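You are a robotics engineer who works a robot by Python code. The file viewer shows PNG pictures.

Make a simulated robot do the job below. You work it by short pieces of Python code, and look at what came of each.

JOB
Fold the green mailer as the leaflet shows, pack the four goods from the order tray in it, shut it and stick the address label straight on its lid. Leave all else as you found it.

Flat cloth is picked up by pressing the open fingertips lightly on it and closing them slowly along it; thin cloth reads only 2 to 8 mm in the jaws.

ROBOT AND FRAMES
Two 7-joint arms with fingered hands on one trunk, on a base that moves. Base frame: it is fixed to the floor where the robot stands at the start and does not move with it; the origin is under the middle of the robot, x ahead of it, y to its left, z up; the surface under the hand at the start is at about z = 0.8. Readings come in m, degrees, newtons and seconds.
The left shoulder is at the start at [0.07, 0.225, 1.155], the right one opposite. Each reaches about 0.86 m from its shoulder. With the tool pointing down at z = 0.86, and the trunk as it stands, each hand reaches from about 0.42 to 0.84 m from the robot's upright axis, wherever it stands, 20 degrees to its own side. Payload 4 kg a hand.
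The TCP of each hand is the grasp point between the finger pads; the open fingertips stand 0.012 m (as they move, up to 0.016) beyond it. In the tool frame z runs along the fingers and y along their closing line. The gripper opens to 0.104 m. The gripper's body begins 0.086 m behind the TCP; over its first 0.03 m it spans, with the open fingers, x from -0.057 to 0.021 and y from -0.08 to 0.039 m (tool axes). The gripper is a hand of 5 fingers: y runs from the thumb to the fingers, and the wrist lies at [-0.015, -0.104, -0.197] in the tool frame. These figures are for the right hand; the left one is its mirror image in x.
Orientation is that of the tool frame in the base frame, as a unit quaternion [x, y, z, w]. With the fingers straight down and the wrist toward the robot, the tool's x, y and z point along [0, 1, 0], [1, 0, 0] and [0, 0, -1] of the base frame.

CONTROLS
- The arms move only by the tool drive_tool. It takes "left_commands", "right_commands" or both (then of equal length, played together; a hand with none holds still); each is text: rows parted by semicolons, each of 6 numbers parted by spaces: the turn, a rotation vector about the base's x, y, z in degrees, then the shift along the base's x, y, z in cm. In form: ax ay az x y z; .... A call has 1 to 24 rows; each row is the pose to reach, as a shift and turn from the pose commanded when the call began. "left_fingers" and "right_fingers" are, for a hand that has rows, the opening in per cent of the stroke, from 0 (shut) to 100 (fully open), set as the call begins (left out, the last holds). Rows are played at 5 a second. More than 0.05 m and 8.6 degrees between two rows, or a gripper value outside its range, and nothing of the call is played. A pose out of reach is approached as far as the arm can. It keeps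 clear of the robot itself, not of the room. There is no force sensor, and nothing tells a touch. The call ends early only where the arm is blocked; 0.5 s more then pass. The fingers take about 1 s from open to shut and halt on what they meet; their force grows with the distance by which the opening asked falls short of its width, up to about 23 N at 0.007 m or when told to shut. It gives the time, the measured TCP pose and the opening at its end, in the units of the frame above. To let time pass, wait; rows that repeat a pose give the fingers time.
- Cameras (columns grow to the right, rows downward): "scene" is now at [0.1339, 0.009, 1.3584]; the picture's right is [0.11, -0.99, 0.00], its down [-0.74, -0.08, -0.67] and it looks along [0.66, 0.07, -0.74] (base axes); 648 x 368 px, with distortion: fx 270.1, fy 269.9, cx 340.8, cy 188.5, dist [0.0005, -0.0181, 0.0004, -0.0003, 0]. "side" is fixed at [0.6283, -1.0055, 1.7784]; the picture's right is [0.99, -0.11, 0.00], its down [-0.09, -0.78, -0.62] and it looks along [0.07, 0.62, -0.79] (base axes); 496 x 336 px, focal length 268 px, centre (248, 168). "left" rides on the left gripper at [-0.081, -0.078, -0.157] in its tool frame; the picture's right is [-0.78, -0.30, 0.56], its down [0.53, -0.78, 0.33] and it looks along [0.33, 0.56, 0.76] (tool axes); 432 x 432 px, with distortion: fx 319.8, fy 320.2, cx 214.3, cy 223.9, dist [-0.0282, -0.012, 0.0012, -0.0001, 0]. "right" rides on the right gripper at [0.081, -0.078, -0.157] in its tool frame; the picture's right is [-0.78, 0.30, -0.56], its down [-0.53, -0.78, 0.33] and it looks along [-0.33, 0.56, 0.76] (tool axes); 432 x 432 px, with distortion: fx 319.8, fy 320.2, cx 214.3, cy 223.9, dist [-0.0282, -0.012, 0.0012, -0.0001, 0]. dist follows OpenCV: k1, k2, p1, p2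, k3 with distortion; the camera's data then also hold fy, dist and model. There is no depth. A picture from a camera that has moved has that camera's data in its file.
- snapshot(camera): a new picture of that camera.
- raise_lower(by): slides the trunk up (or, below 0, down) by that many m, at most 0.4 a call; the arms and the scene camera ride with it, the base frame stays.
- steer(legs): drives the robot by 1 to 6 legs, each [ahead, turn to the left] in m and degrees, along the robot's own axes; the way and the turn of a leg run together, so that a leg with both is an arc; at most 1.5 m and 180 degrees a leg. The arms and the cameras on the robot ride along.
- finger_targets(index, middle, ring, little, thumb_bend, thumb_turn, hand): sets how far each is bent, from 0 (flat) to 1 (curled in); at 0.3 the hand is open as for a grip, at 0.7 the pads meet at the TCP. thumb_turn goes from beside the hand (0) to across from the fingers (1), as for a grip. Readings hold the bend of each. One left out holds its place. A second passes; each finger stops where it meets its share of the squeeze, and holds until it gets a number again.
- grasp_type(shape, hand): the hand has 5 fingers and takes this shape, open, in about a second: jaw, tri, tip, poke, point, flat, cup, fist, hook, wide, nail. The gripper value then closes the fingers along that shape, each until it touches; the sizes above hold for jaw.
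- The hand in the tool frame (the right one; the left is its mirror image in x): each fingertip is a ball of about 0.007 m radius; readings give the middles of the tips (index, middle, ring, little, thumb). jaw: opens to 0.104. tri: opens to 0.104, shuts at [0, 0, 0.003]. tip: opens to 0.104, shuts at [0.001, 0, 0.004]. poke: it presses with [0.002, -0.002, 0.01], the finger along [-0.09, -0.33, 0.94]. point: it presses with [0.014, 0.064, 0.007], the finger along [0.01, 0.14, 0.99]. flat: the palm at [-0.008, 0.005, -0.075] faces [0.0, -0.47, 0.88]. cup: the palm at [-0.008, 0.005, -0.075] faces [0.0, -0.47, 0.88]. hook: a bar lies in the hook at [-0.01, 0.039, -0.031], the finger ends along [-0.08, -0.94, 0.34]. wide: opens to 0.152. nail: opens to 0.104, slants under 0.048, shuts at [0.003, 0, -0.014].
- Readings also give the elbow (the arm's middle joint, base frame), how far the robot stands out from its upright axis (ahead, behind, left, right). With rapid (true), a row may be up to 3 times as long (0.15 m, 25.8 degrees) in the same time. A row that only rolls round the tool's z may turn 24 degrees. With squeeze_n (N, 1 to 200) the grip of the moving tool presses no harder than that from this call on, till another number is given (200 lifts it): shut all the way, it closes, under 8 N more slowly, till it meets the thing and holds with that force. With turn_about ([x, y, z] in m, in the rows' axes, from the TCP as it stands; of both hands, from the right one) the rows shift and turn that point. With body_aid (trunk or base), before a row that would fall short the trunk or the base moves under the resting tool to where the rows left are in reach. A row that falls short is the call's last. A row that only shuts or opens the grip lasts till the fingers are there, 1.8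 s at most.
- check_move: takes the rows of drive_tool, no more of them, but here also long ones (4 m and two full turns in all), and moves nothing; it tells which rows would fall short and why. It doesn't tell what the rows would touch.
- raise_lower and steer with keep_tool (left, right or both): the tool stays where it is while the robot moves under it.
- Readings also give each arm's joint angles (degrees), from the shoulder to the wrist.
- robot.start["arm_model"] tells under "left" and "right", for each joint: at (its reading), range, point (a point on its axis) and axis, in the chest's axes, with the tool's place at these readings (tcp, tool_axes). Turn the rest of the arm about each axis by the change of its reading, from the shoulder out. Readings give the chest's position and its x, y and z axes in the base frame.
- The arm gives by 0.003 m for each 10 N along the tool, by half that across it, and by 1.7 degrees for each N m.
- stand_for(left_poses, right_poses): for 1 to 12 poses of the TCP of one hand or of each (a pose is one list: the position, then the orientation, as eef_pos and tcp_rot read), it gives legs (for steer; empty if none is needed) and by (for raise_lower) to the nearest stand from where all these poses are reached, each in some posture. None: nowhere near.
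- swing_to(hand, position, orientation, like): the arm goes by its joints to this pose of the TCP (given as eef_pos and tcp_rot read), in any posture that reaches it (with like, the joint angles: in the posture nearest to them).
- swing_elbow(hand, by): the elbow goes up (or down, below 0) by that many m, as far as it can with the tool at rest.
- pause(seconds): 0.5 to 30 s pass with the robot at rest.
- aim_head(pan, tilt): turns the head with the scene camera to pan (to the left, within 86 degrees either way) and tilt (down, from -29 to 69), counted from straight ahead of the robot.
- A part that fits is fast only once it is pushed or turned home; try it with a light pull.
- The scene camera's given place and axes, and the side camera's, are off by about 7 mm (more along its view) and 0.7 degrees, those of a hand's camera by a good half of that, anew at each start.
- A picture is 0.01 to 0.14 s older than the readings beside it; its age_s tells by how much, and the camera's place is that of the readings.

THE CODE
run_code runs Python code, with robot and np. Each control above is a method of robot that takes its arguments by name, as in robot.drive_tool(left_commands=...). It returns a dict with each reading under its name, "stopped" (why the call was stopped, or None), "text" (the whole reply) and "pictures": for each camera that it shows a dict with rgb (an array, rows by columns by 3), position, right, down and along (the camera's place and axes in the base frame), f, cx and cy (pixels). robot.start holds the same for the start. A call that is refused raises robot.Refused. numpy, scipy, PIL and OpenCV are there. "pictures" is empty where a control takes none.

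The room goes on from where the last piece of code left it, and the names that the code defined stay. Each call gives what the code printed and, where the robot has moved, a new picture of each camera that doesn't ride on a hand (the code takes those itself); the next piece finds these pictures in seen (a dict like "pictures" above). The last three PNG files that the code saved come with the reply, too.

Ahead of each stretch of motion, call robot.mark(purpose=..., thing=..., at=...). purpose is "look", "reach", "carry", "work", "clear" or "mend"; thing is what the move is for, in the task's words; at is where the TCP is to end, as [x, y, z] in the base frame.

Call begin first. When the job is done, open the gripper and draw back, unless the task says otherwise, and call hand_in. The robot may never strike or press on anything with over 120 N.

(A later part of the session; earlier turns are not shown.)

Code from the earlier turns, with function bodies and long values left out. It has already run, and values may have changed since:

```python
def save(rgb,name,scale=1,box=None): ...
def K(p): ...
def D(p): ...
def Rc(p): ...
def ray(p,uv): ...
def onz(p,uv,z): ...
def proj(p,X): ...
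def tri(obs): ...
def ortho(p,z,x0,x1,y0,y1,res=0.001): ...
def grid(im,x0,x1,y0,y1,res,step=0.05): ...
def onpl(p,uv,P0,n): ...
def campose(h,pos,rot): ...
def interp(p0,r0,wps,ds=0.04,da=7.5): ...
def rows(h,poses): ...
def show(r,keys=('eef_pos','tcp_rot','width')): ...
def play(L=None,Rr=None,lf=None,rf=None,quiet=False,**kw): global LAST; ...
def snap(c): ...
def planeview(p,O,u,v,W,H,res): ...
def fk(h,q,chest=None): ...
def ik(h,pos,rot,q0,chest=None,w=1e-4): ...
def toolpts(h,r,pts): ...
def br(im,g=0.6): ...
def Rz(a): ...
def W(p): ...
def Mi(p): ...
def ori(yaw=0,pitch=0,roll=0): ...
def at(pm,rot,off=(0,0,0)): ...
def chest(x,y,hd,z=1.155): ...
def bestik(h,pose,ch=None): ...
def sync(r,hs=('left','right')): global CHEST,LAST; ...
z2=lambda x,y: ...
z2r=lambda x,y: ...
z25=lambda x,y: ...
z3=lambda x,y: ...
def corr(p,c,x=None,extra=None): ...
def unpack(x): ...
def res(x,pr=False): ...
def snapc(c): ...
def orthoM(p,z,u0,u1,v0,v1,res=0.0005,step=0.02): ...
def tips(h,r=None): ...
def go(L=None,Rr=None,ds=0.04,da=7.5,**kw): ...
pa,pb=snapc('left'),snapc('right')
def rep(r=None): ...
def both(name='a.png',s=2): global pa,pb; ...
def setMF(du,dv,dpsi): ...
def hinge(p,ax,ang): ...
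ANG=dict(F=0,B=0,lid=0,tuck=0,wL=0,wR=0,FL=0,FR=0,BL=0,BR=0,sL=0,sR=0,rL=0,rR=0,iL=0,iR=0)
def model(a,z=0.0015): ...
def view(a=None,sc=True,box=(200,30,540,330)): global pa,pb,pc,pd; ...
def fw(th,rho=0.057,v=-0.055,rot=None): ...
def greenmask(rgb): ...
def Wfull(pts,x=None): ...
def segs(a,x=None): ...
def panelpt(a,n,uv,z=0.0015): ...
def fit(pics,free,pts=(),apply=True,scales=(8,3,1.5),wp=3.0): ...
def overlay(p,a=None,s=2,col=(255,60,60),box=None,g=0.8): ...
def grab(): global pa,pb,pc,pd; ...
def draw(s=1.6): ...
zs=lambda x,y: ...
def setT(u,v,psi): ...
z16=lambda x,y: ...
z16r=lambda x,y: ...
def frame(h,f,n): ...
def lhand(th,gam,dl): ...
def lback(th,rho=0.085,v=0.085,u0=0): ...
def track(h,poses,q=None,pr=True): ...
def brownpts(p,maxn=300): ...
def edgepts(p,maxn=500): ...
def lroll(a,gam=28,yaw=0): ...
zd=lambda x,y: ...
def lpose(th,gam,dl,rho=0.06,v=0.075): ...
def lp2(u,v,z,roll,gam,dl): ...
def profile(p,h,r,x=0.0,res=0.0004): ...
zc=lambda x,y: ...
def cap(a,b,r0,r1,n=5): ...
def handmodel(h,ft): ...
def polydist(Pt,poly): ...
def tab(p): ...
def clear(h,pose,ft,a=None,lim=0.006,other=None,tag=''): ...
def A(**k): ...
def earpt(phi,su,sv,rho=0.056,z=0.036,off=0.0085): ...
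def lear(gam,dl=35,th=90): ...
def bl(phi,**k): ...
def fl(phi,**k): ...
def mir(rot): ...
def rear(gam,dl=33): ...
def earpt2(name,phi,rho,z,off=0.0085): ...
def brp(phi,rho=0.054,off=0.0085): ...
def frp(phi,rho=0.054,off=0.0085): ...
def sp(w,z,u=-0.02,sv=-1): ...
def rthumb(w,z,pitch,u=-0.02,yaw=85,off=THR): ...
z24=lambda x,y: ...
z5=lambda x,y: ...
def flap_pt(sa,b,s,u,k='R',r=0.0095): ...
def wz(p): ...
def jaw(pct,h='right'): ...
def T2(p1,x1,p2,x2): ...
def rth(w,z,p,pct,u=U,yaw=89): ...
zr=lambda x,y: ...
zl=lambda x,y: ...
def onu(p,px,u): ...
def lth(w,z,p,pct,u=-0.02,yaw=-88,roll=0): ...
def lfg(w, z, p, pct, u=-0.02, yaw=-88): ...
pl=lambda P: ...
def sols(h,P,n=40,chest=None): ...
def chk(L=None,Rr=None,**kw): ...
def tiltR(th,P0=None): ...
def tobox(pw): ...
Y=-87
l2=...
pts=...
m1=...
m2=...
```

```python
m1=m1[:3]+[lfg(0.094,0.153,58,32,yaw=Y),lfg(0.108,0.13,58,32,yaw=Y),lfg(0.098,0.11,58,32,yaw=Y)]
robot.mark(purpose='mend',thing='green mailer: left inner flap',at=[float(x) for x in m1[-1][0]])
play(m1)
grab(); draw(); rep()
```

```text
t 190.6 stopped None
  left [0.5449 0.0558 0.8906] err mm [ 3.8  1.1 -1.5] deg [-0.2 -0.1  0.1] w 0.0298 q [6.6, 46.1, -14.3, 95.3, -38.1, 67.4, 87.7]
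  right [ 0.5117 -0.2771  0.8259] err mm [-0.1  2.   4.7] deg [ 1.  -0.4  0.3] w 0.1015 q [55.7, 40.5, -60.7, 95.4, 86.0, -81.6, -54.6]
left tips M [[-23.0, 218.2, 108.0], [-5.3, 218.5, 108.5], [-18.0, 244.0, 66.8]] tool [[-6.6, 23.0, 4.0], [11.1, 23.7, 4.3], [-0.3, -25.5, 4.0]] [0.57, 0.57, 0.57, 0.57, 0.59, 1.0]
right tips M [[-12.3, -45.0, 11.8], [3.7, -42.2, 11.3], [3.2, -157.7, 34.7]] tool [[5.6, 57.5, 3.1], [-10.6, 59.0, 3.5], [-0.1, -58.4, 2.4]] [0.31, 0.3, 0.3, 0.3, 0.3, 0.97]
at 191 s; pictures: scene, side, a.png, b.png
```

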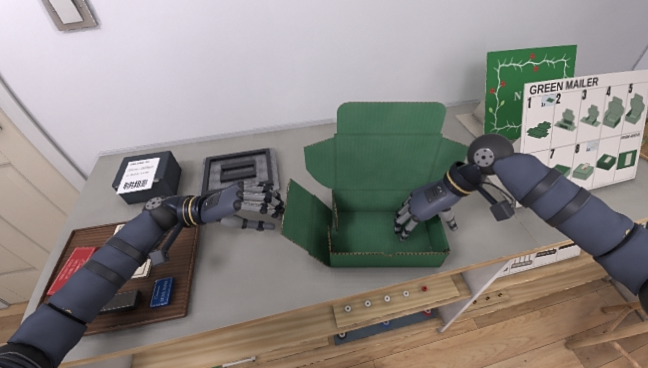

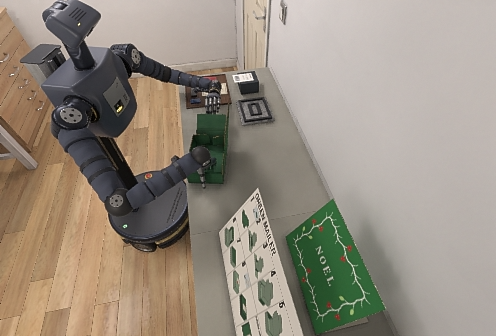

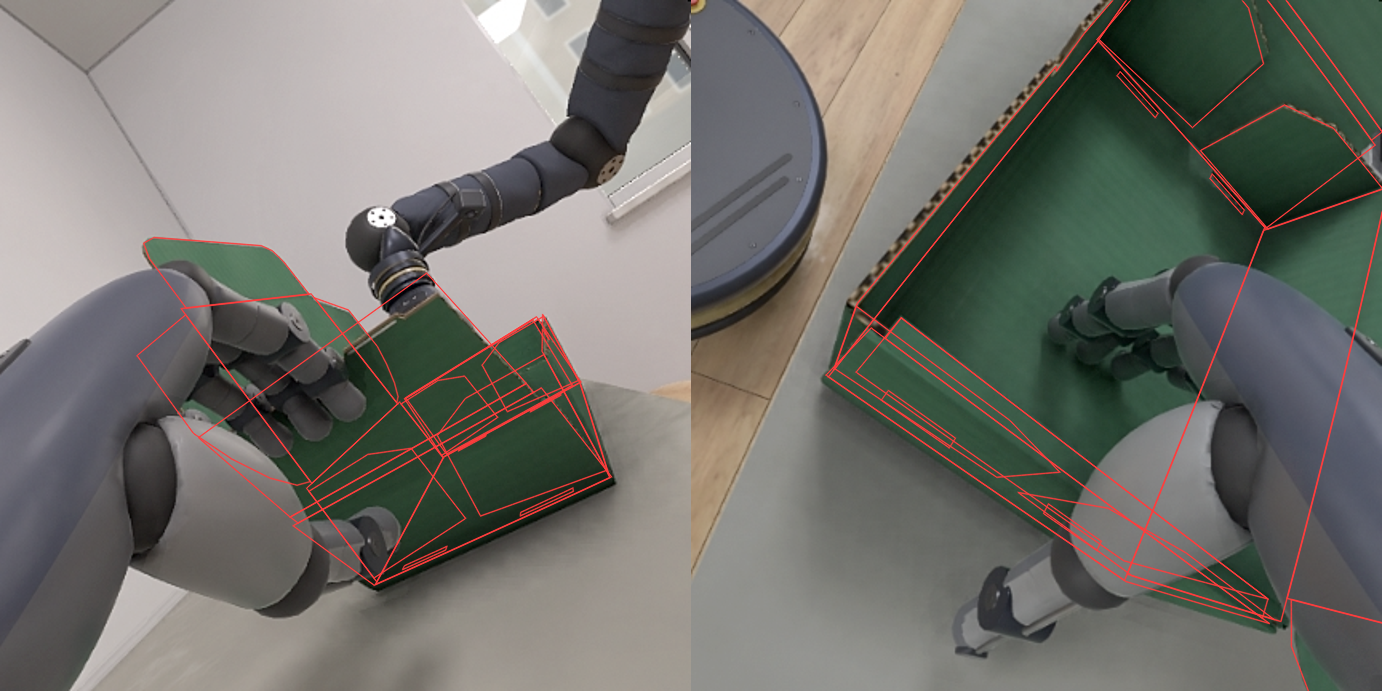

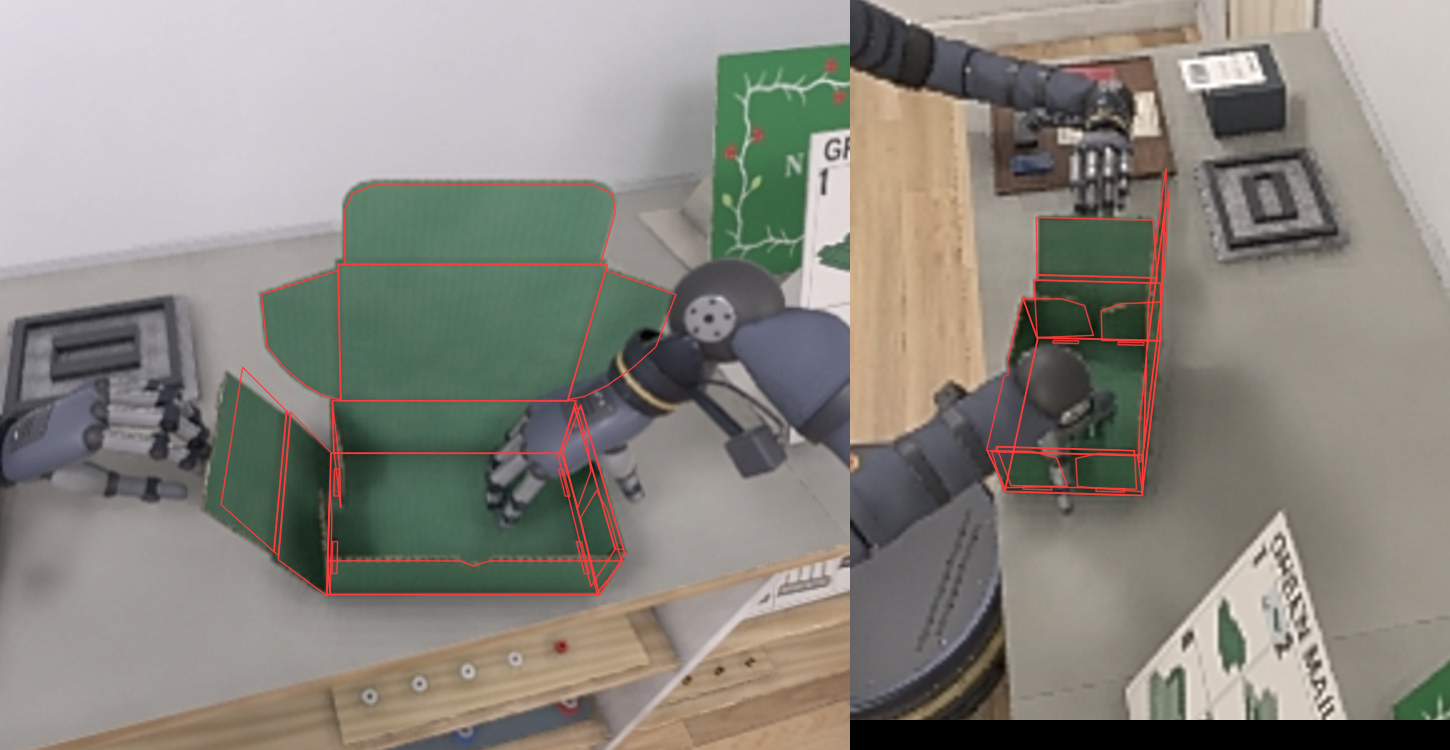

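```python
ANG.update(sL=57,iL=-5)
pts=[(pa,'iL',(-0.0705,0.2695),z16(436,292)),(pc,'iL',(-0.0705,0.2695),zc(203,509)),(pc,'iL',(0.0705,0.2695),zc(226,374)),(pa,'base',(-0.078,0.1195,0),z16(615,482))]
d=fit([pa,pb,pc],['u','v','sL','iL'],pts,wp=5)
draw(); print(np.round(tips('left')*1000,1)); print('tip',wz(panelpt(ANG,'iL',(0,0.272))))
for P in (lfg(0.098,0.11,58,32,yaw=Y),lfg(0.085,0.104,58,32,yaw=Y),lfg(0.08,0.10,58,32,yaw=Y)): clear('left',P,jaw(32,'left'),lim=0.012)
```

```text
{'u': -0.6, 'v': 1.4, 'sL': 60.8, 'iL': -12.6}
box in table frame [-68.4  -9.3] -13.9
[[-22.4 216.8 108. ]
 [ -4.7 217.1 108.5]
 [ 12.5 222.3 111.6]
 [ 26.2 231.4 119.1]
 [-17.4 242.6  66.8]]
tip [ 87.9 126.2]
 iL/idx 10; iL/idxT 10; iL/mid 8; iL/midT 10; iL/ring 11; iL/ringT 11
 iL/idx 2; iL/idxT 4; iL/mid -0; iL/midT 5; iL/ring 2; iL/ringT 5; iL/lit 12; iL/litT 10
 iL/idx 0; iL/idxT 3; iL/mid -4; iL/midT 3; iL/ring -2; iL/ringT 4; iL/lit 8; iL/litT 8; tray/wrist 20
at 191 s; pictures: a.png, b.png
```

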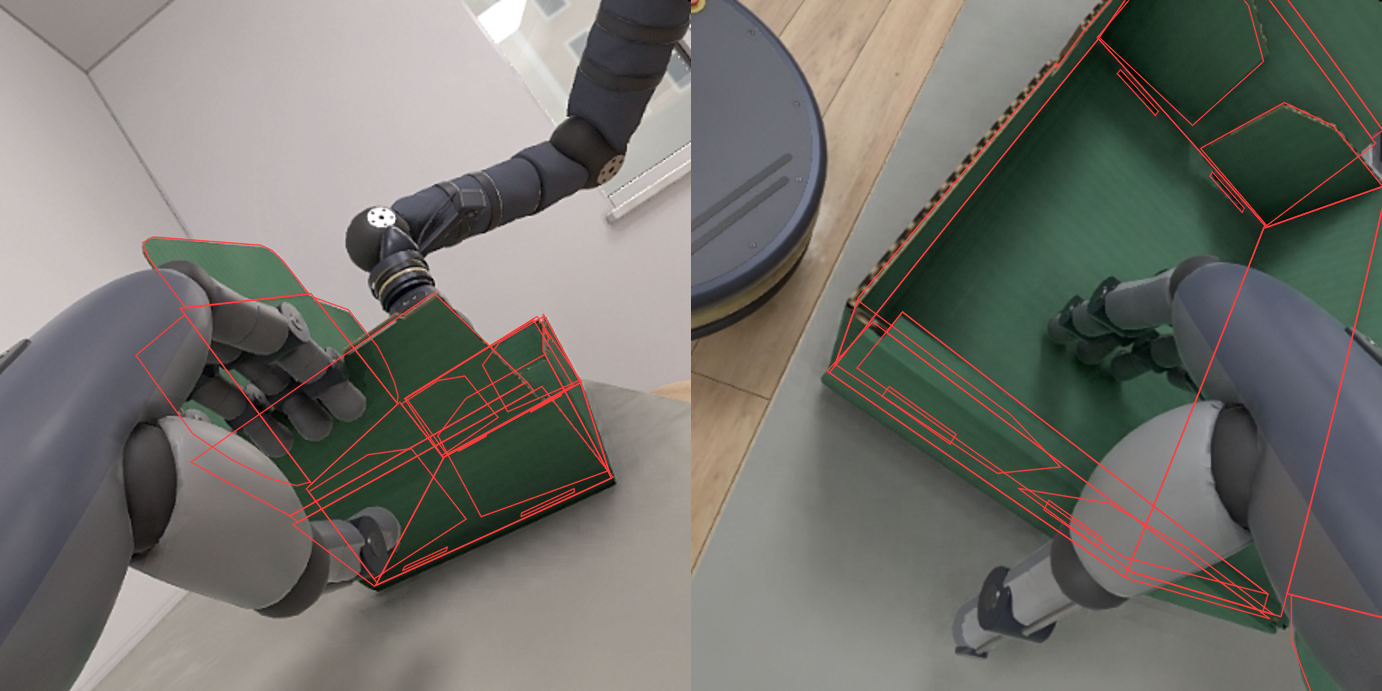

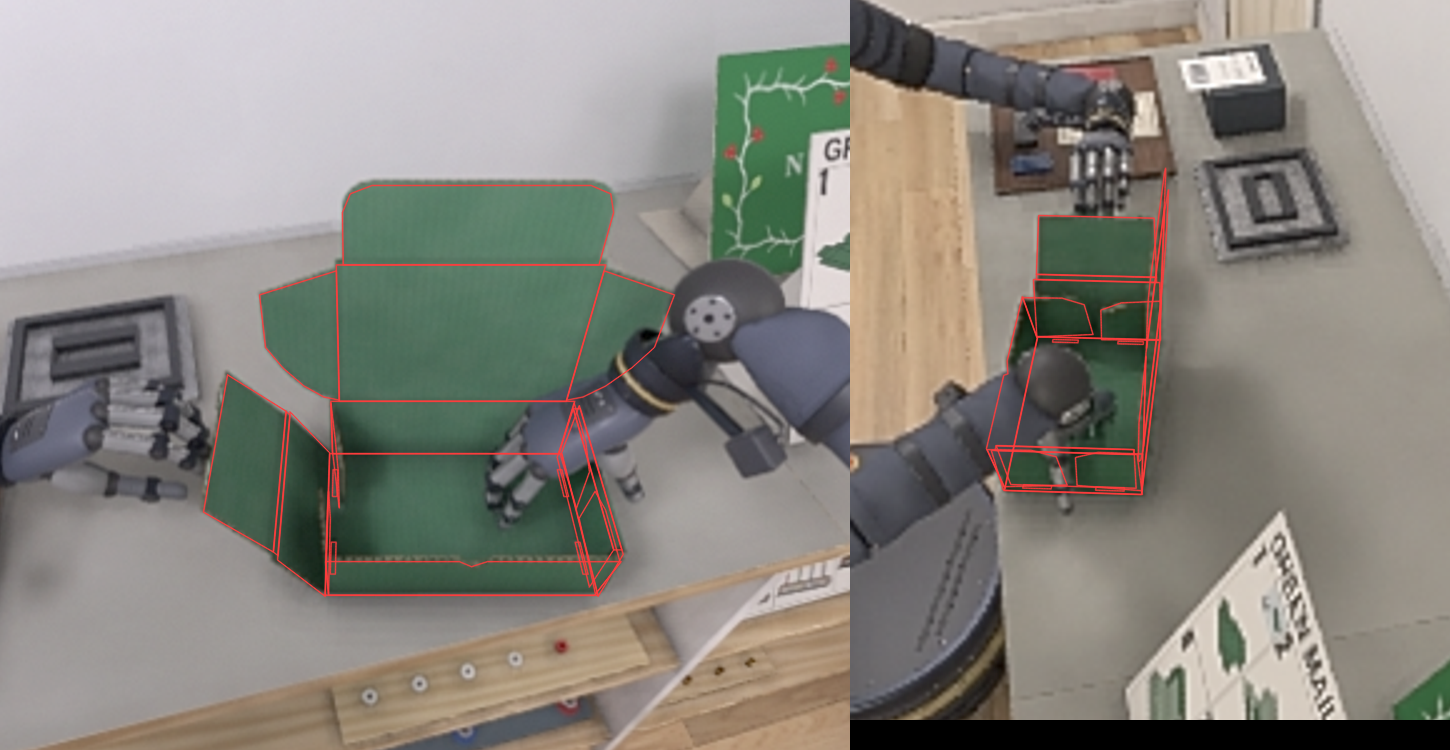

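```python
m2=[lfg(0.081,0.103,59,32,yaw=Y),lfg(0.06,0.109,60,32,yaw=Y),lfg(0.036,0.115,60,32,yaw=Y),lfg(0.014,0.118,59,32,yaw=-88),lfg(-0.005,0.116,58,32,yaw=-88),lth(0.009,0.069,55,32,yaw=-89)]
robot.mark(purpose='work',thing='green mailer: left side wall and inner flap',at=[float(x) for x in m2[-1][0]])
play(m2)
grab(); ANG.update(sL=90,rL=8,iL=38); draw(); rep()
```

```text
t 192.3 stopped None
  left [ 0.5258 -0.0578  0.8927] err mm [1.  1.6 2.2] deg [-0.3 -0.3 -0.2] w 0.033 q [16.0, 37.8, -27.4, 100.7, -51.2, 54.8, 96.4]
  right [ 0.5125 -0.2771  0.8252] err mm [0.7 2.  4. ] deg [ 1.  -0.3  0.4] w 0.1014 q [55.6, 40.5, -60.8, 95.4, 85.9, -81.6, -54.6]
left tips M [[-25.5, 101.0, 109.3], [-7.8, 100.6, 109.8], [-18.8, 129.8, 71.6]] tool [[-6.6, 23.0, 4.0], [11.1, 23.7, 4.3], [0.3, -24.4, 1.9]] [0.57, 0.57, 0.57, 0.57, 0.58, 1.0]
right tips M [[-11.0, -46.3, 11.2], [5.0, -43.5, 10.5], [4.7, -159.0, 34.0]] tool [[5.6, 57.5, 3.1], [-10.6, 59.0, 3.5], [-0.1, -58.4, 2.4]] [0.31, 0.3, 0.3, 0.3, 0.3, 0.97]
at 192 s; pictures: scene, side, a.png, b.png
```

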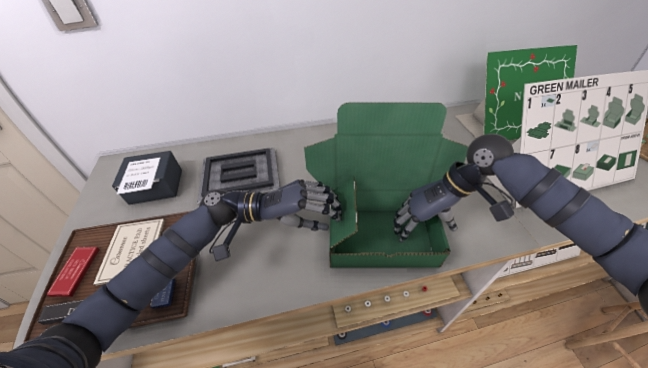

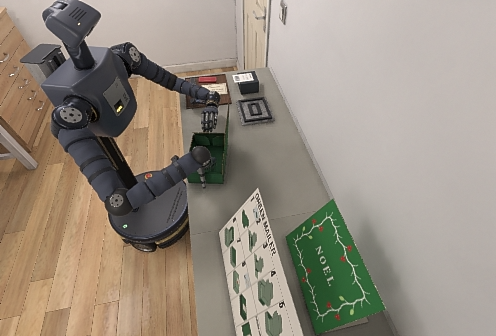

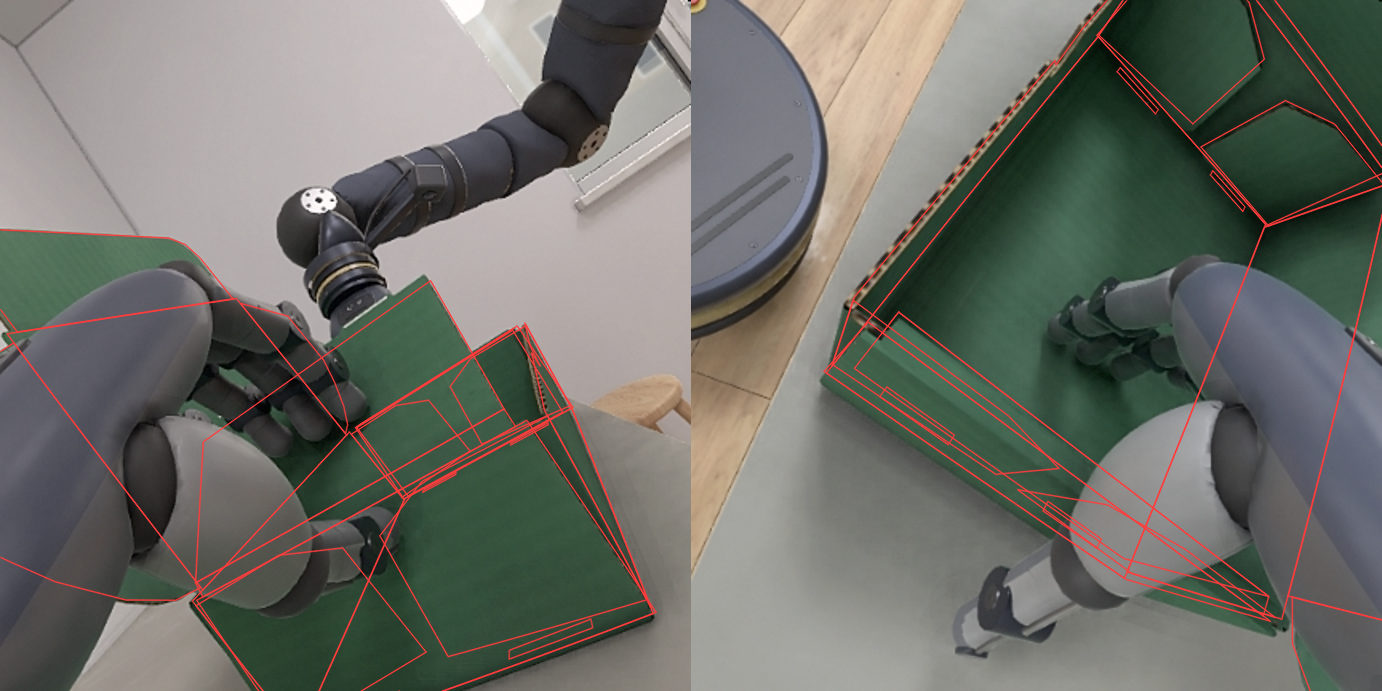

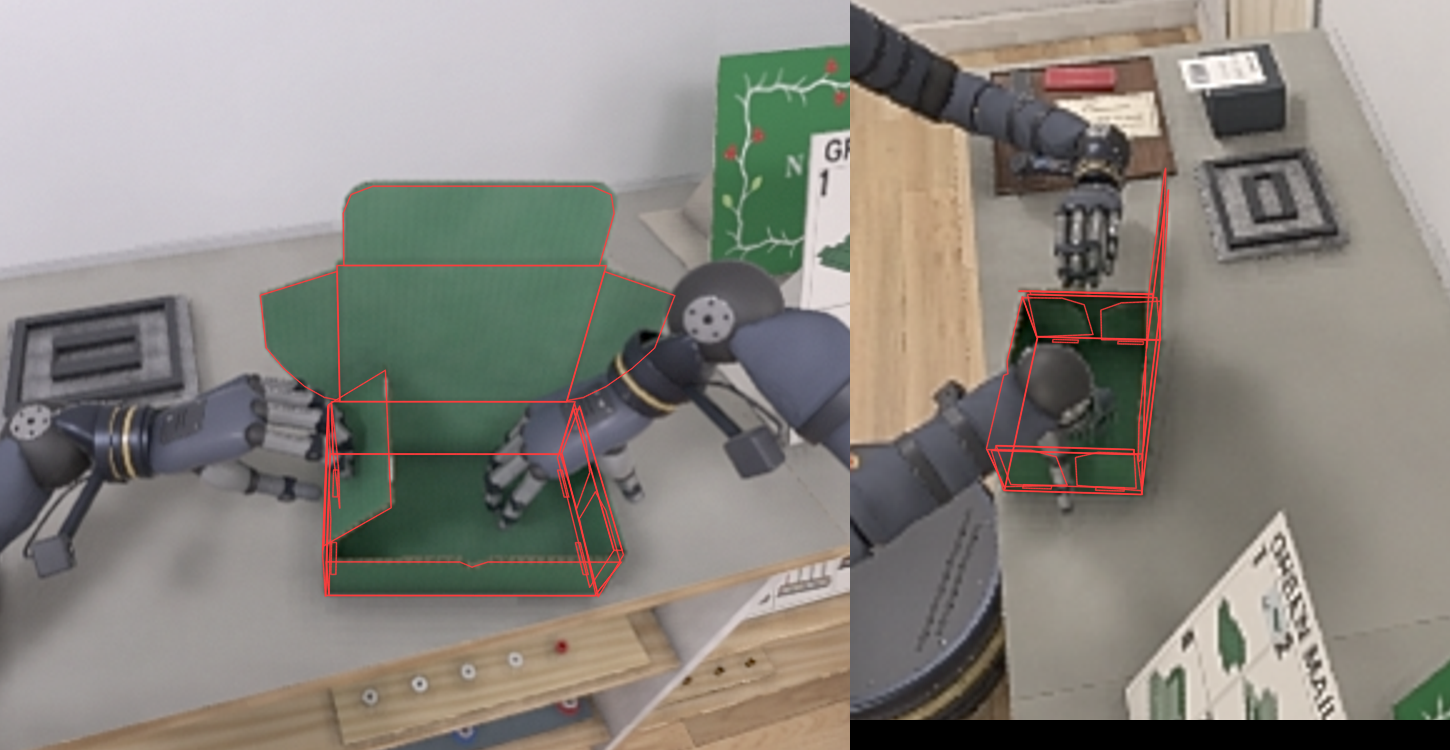

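```python
m3=[lth(0.0075,z,p,32,yaw=-89) for z,p in((0.066,48),(0.064,41),(0.062,34),(0.060,27),(0.058,20))]
play(m3)
grab(); ANG.update(sL=90,rL=22,iL=90); draw(); rep()
```

```text
t 193.8 stopped None
  left [ 0.5243 -0.0714  0.872 ] err mm [ 1.  -0.4  3.2] deg [-0.1 -0.3 -0.1] w 0.0349 q [41.5, 44.6, -51.7, 110.3, -87.1, 52.9, 139.5]
  right [ 0.5121 -0.2775  0.8252] err mm [0.3 1.6 4. ] deg [ 1.  -0.3  0.1] w 0.1014 q [55.6, 40.5, -60.8, 95.4, 85.9, -81.5, -54.6]
left tips M [[-24.4, 79.8, 76.8], [-7.2, 81.3, 77.0], [-19.4, 126.4, 61.0]] tool [[-6.2, 24.1, 3.7], [11.1, 23.0, 3.1], [-0.5, -25.0, 2.6]] [0.57, 0.58, 0.57, 0.57, 0.56, 1.0]
right tips M [[-11.1, -46.7, 11.1], [4.9, -44.0, 10.5], [4.1, -159.5, 34.0]] tool [[5.6, 57.5, 3.1], [-10.6, 59.0, 3.5], [-0.1, -58.4, 2.4]] [0.31, 0.3, 0.3, 0.3, 0.3, 0.97]
at 194 s; pictures: scene, side, a.png, b.png
```

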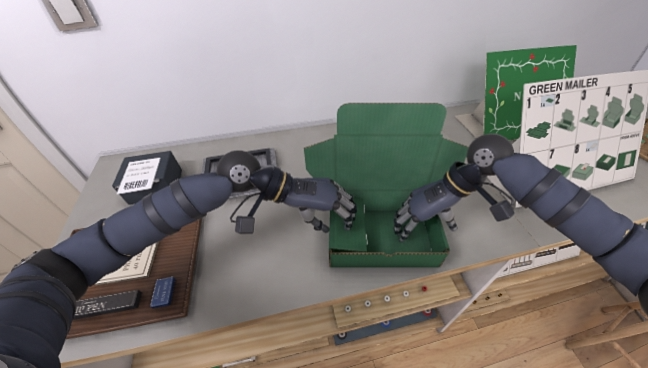

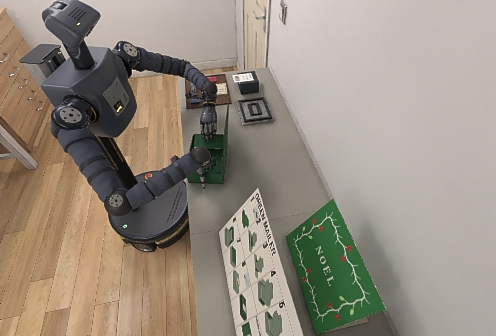

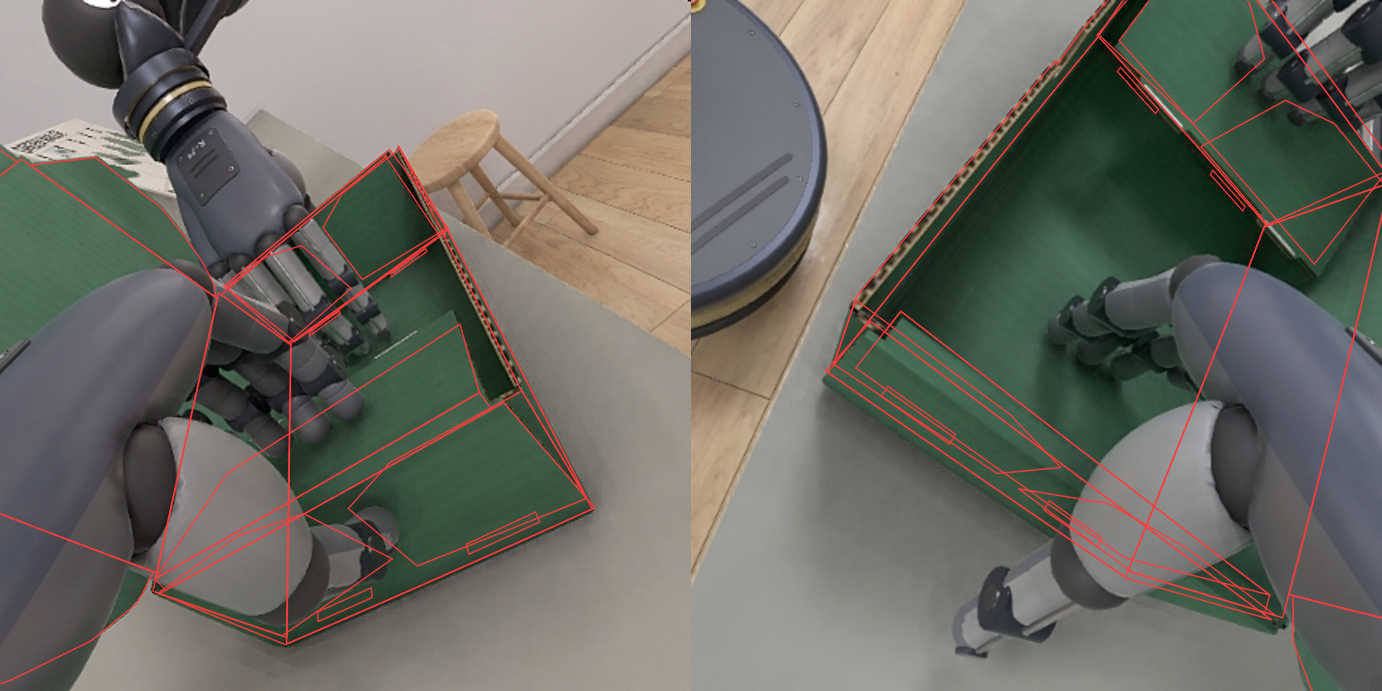

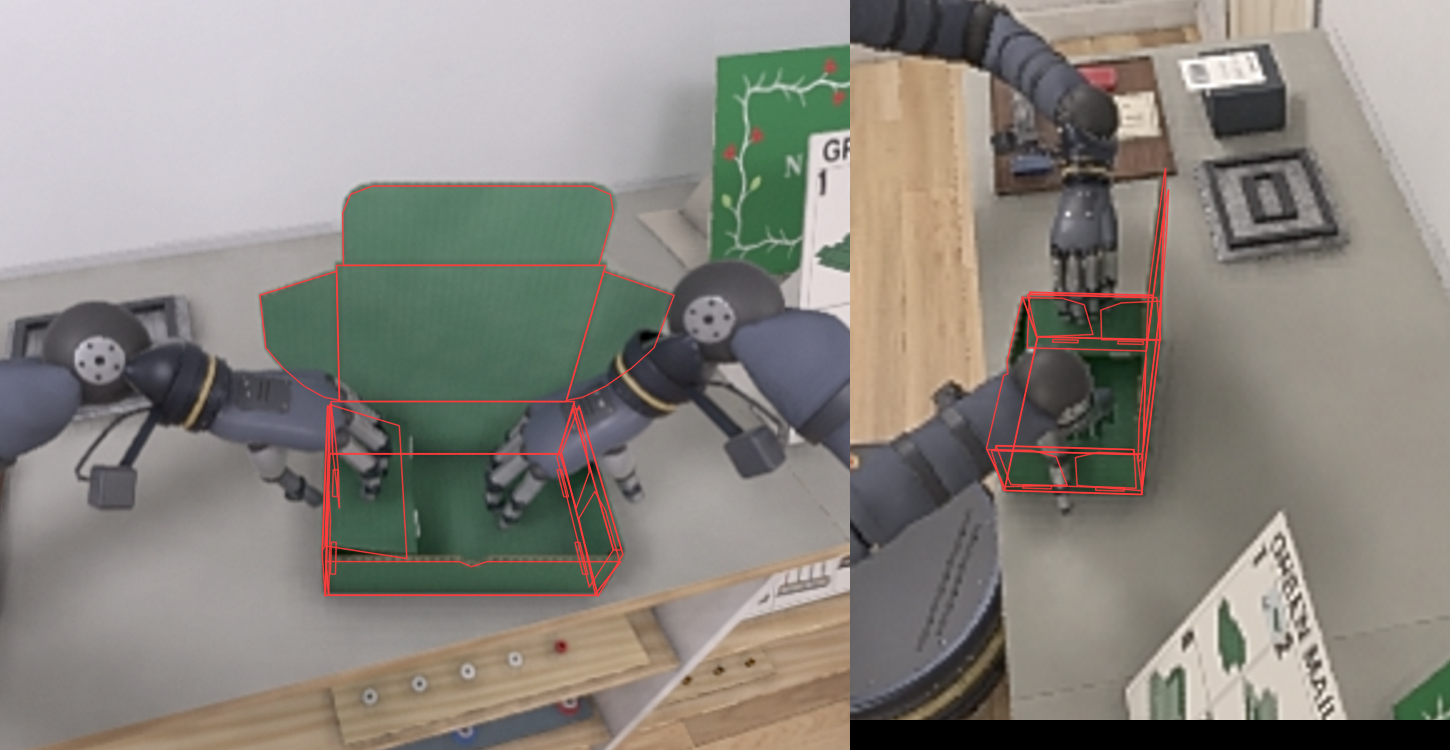

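```python
m4=[lth(0.0075,z,p,32,yaw=-89) for z,p in((0.056,13),(0.052,6),(0.046,0))]
m5=[at(sp(-0.014,0.042,-0.02,1),ori(-89.5,0)),at(sp(-0.009,0.035,-0.02,1),ori(-90,0)),at(sp(-0.004,0.03,-0.02,1),ori(-90,0))]
chk(m4+m5)
play(m4)
grab(); ANG.update(sL=90,rL=45,iL=97); draw(); rep()
```

```text
every row is in reach
t 194.8 stopped None
  left [ 0.5258 -0.0731  0.851 ] err mm [2.8 0.2 2.3] deg [ 0.1 -0.2  0.1] w 0.0345 q [52.7, 37.7, -61.7, 109.0, -102.8, 67.4, 156.9]
  right [ 0.5112 -0.2785  0.8253] err mm [-0.6  0.6  4.1] deg [ 1.1 -0.4  0.1] w 0.1015 q [55.6, 40.5, -60.8, 95.4, 85.9, -81.5, -54.6]
left tips M [[-22.6, 78.1, 47.2], [-5.5, 77.5, 46.8], [-17.8, 127.3, 48.5]] tool [[-6.2, 24.1, 3.7], [10.9, 25.1, 4.2], [-0.5, -25.0, 2.6]] [0.57, 0.57, 0.57, 0.57, 0.56, 1.0]
right tips M [[-11.9, -47.8, 11.4], [3.9, -44.2, 9.5], [3.4, -160.6, 34.0]] tool [[5.6, 57.5, 3.1], [-10.4, 60.1, 4.6], [-0.1, -58.4, 2.4]] [0.31, 0.3, 0.3, 0.3, 0.3, 0.97]
at 195 s; pictures: scene, side, a.png, b.png
```

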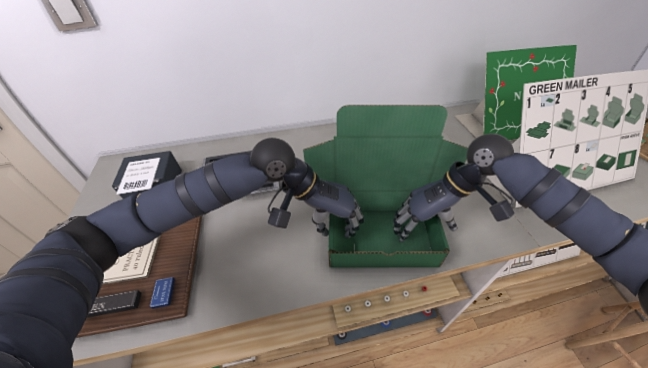

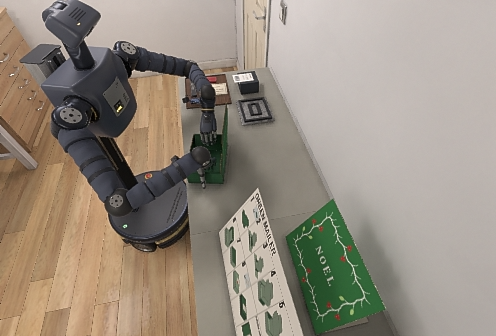

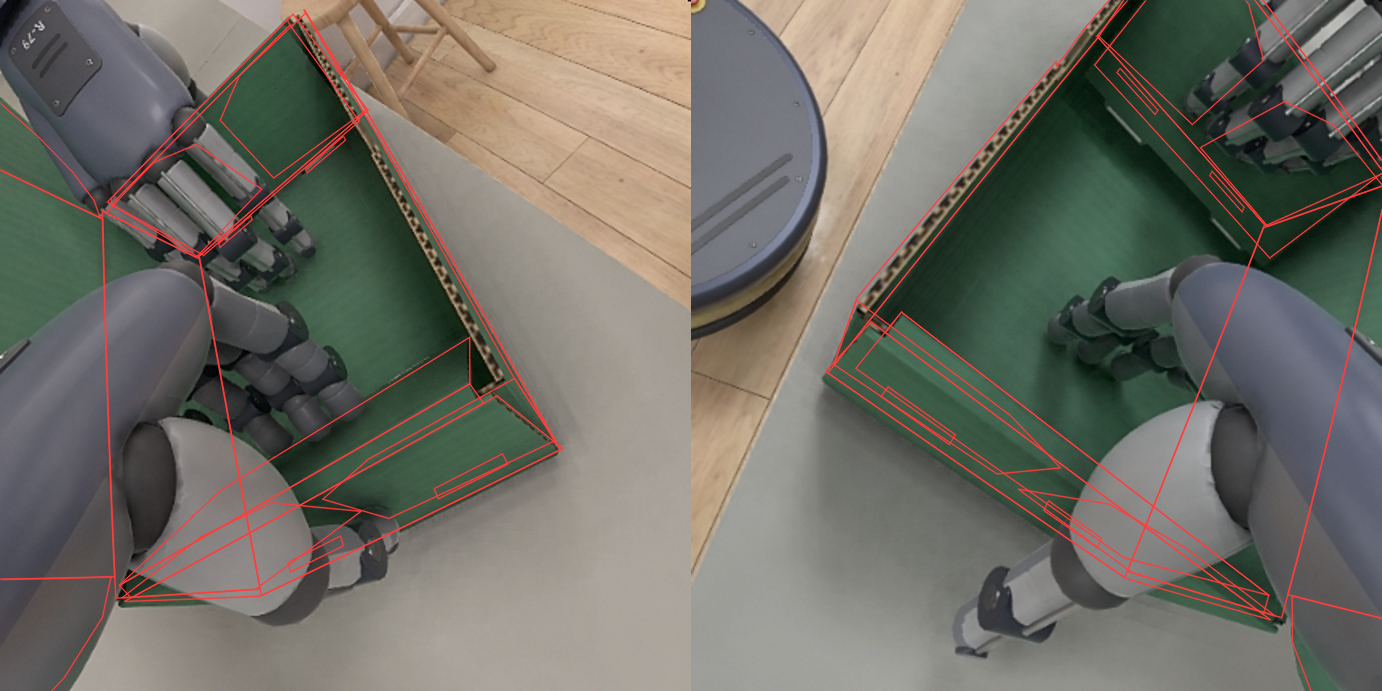

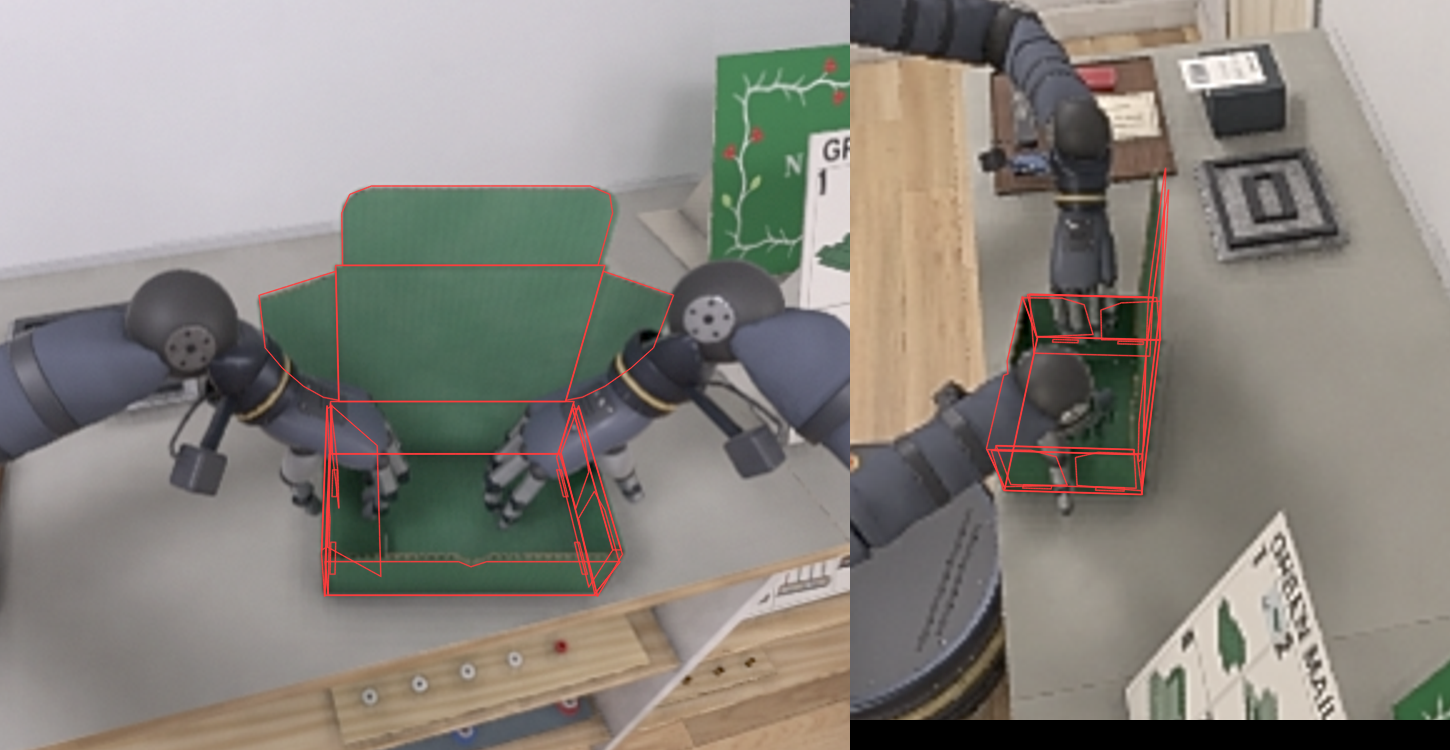

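```python
robot.mark(purpose='work',thing='green mailer: left inner flap tabs',at=[float(x) for x in m5[-1][0]])
LAST=robot.finger_targets(index=0.74,middle=0.74,ring=0.74,little=0.74,hand='left'); print(np.round(tips('left')*1000,1))
grab(); ANG.update(sL=90,rL=60,iL=102); draw()
```

```text
[[-25.3  96.7  47.8]
 [ -7.1  86.7  42.1]
 [  8.8  99.4  52.4]
 [ 20.1 100.6  65. ]
 [-19.3 128.8  44.6]]
at 196 s; pictures: scene, side, a.png, b.png
```

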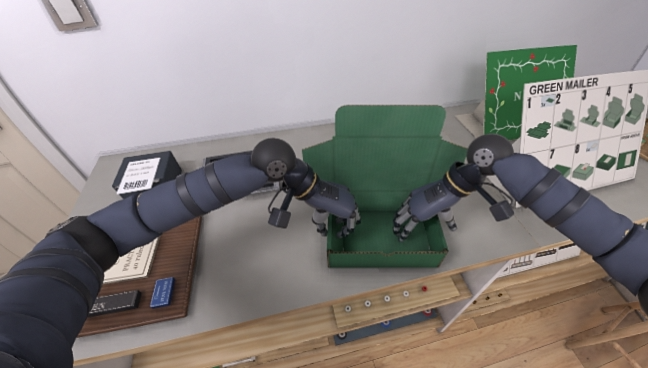

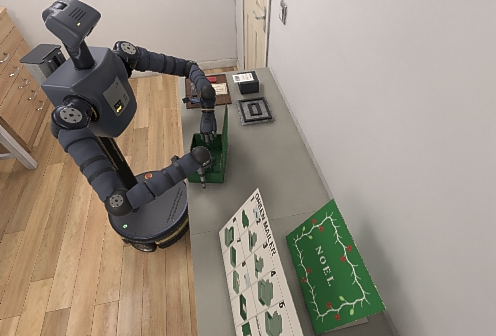

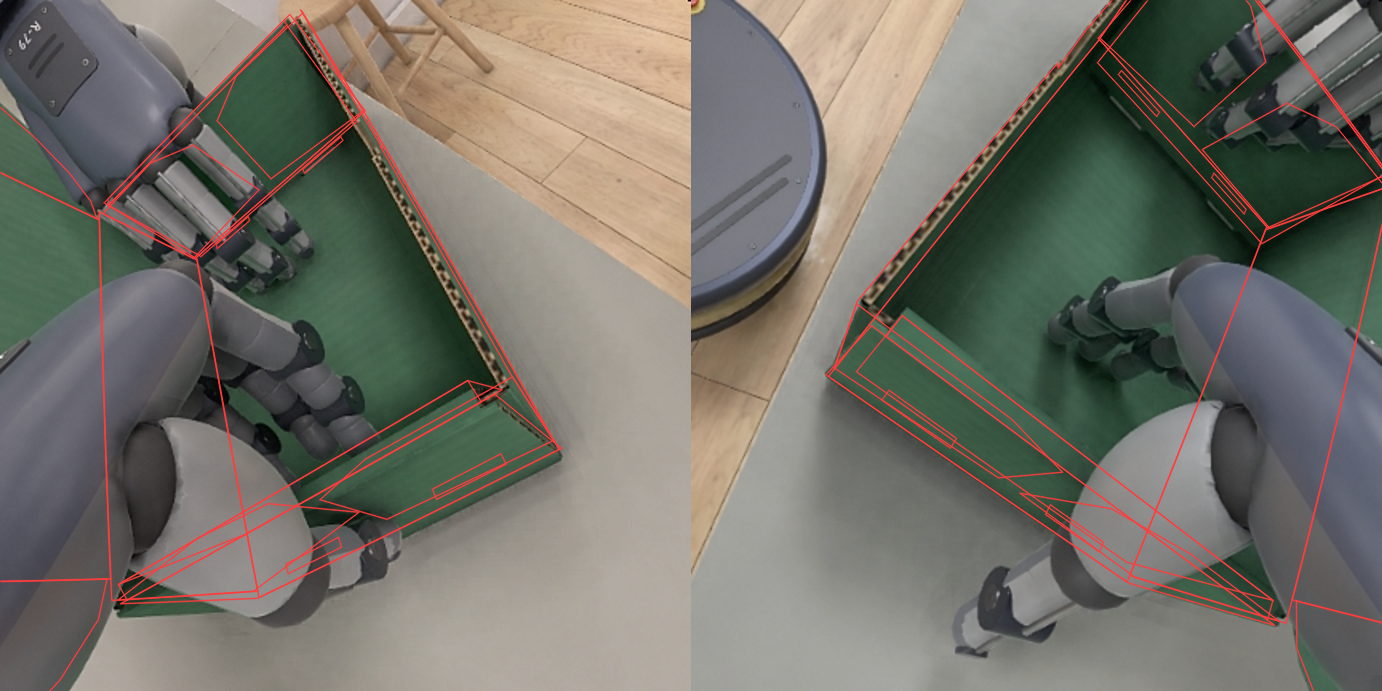

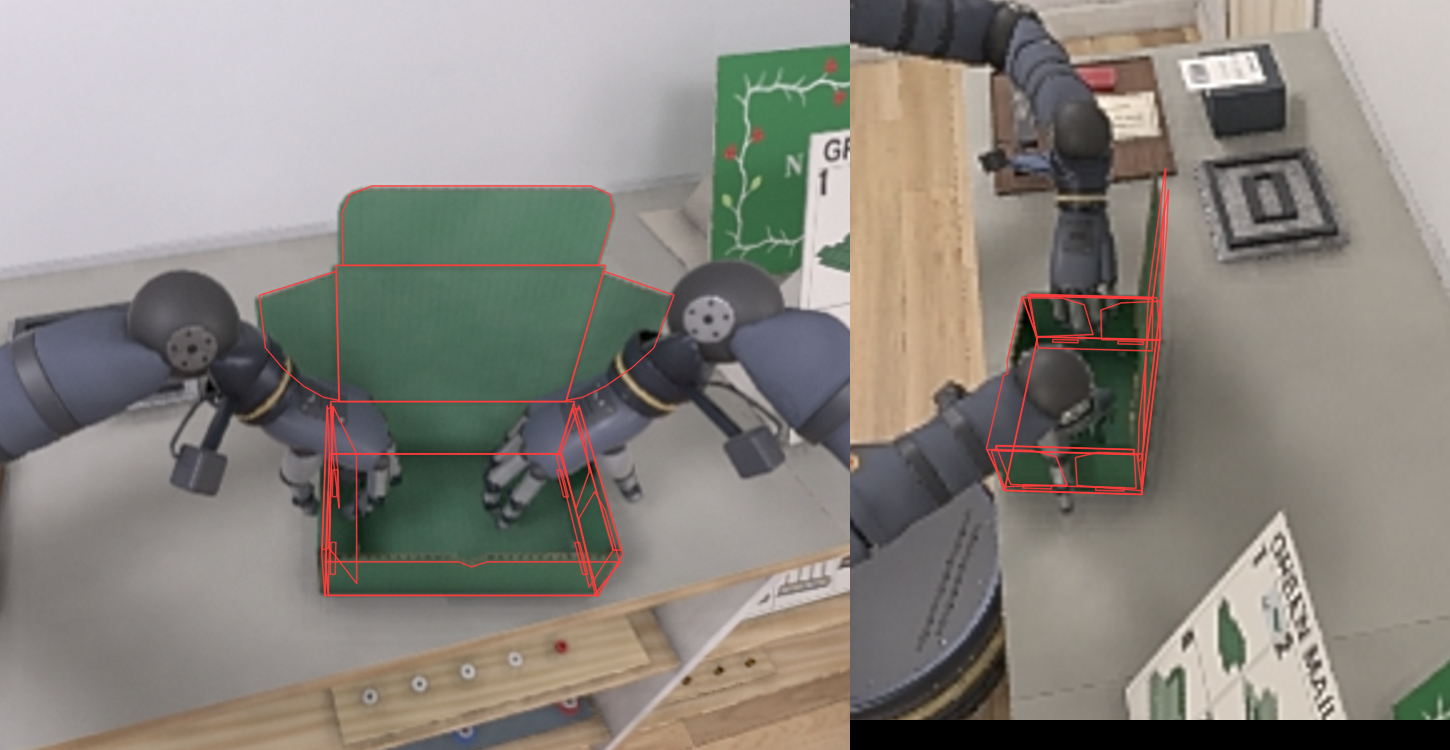

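```python
m5=[at(sp(-0.013,0.042,-0.02,1),ori(-89.5,0)),at(sp(-0.008,0.035,-0.02,1),ori(-90,0)),at(sp(-0.003,0.03,-0.02,1),ori(-90,0)),at(sp(-0.0015,0.029,-0.02,1),ori(-90,0)),at(sp(-0.0015,0.029,-0.02,1),ori(-90,0))]
play(m5,lf=0,squeeze_n=200)
grab(); ANG.update(sL=90,rL=90,iL=90,F=89,B=88,BL=90); draw(); rep(); save(pb['rgb'],'r.png',4,(220,0,432,200))
```

```text
t 197.5 stopped None
  left [ 0.526  -0.0658  0.8395] err mm [ 1.2 -7.7 10.5] deg [-1.3 -0.8 -0.4] w 0.0137 q [50.8, 39.4, -61.2, 108.7, -101.4, 65.4, 152.3]
  right [ 0.5121 -0.2764  0.8263] err mm [0.3 2.7 5.1] deg [ 1.2 -0.6  0.2] w 0.1015 q [55.5, 40.4, -60.8, 95.4, 85.9, -81.3, -54.5]
left tips M [[-22.7, 95.3, 34.8], [-6.7, 95.2, 36.1], [-18.2, 126.7, 37.6]] tool [[-5.0, 14.2, 4.9], [11.1, 14.2, 3.9], [-0.6, -17.1, 1.5]] [0.65, 0.64, 0.66, 0.7, 0.62, 1.0]
right tips M [[-11.3, -45.6, 12.4], [6.0, -41.3, 11.5], [3.9, -158.4, 34.9]] tool [[5.6, 57.5, 3.1], [-12.0, 60.5, 3.7], [-0.1, -58.4, 2.4]] [0.31, 0.29, 0.3, 0.3, 0.3, 0.97]
at 198 s; pictures: scene, side, a.png, b.png, r.png
```

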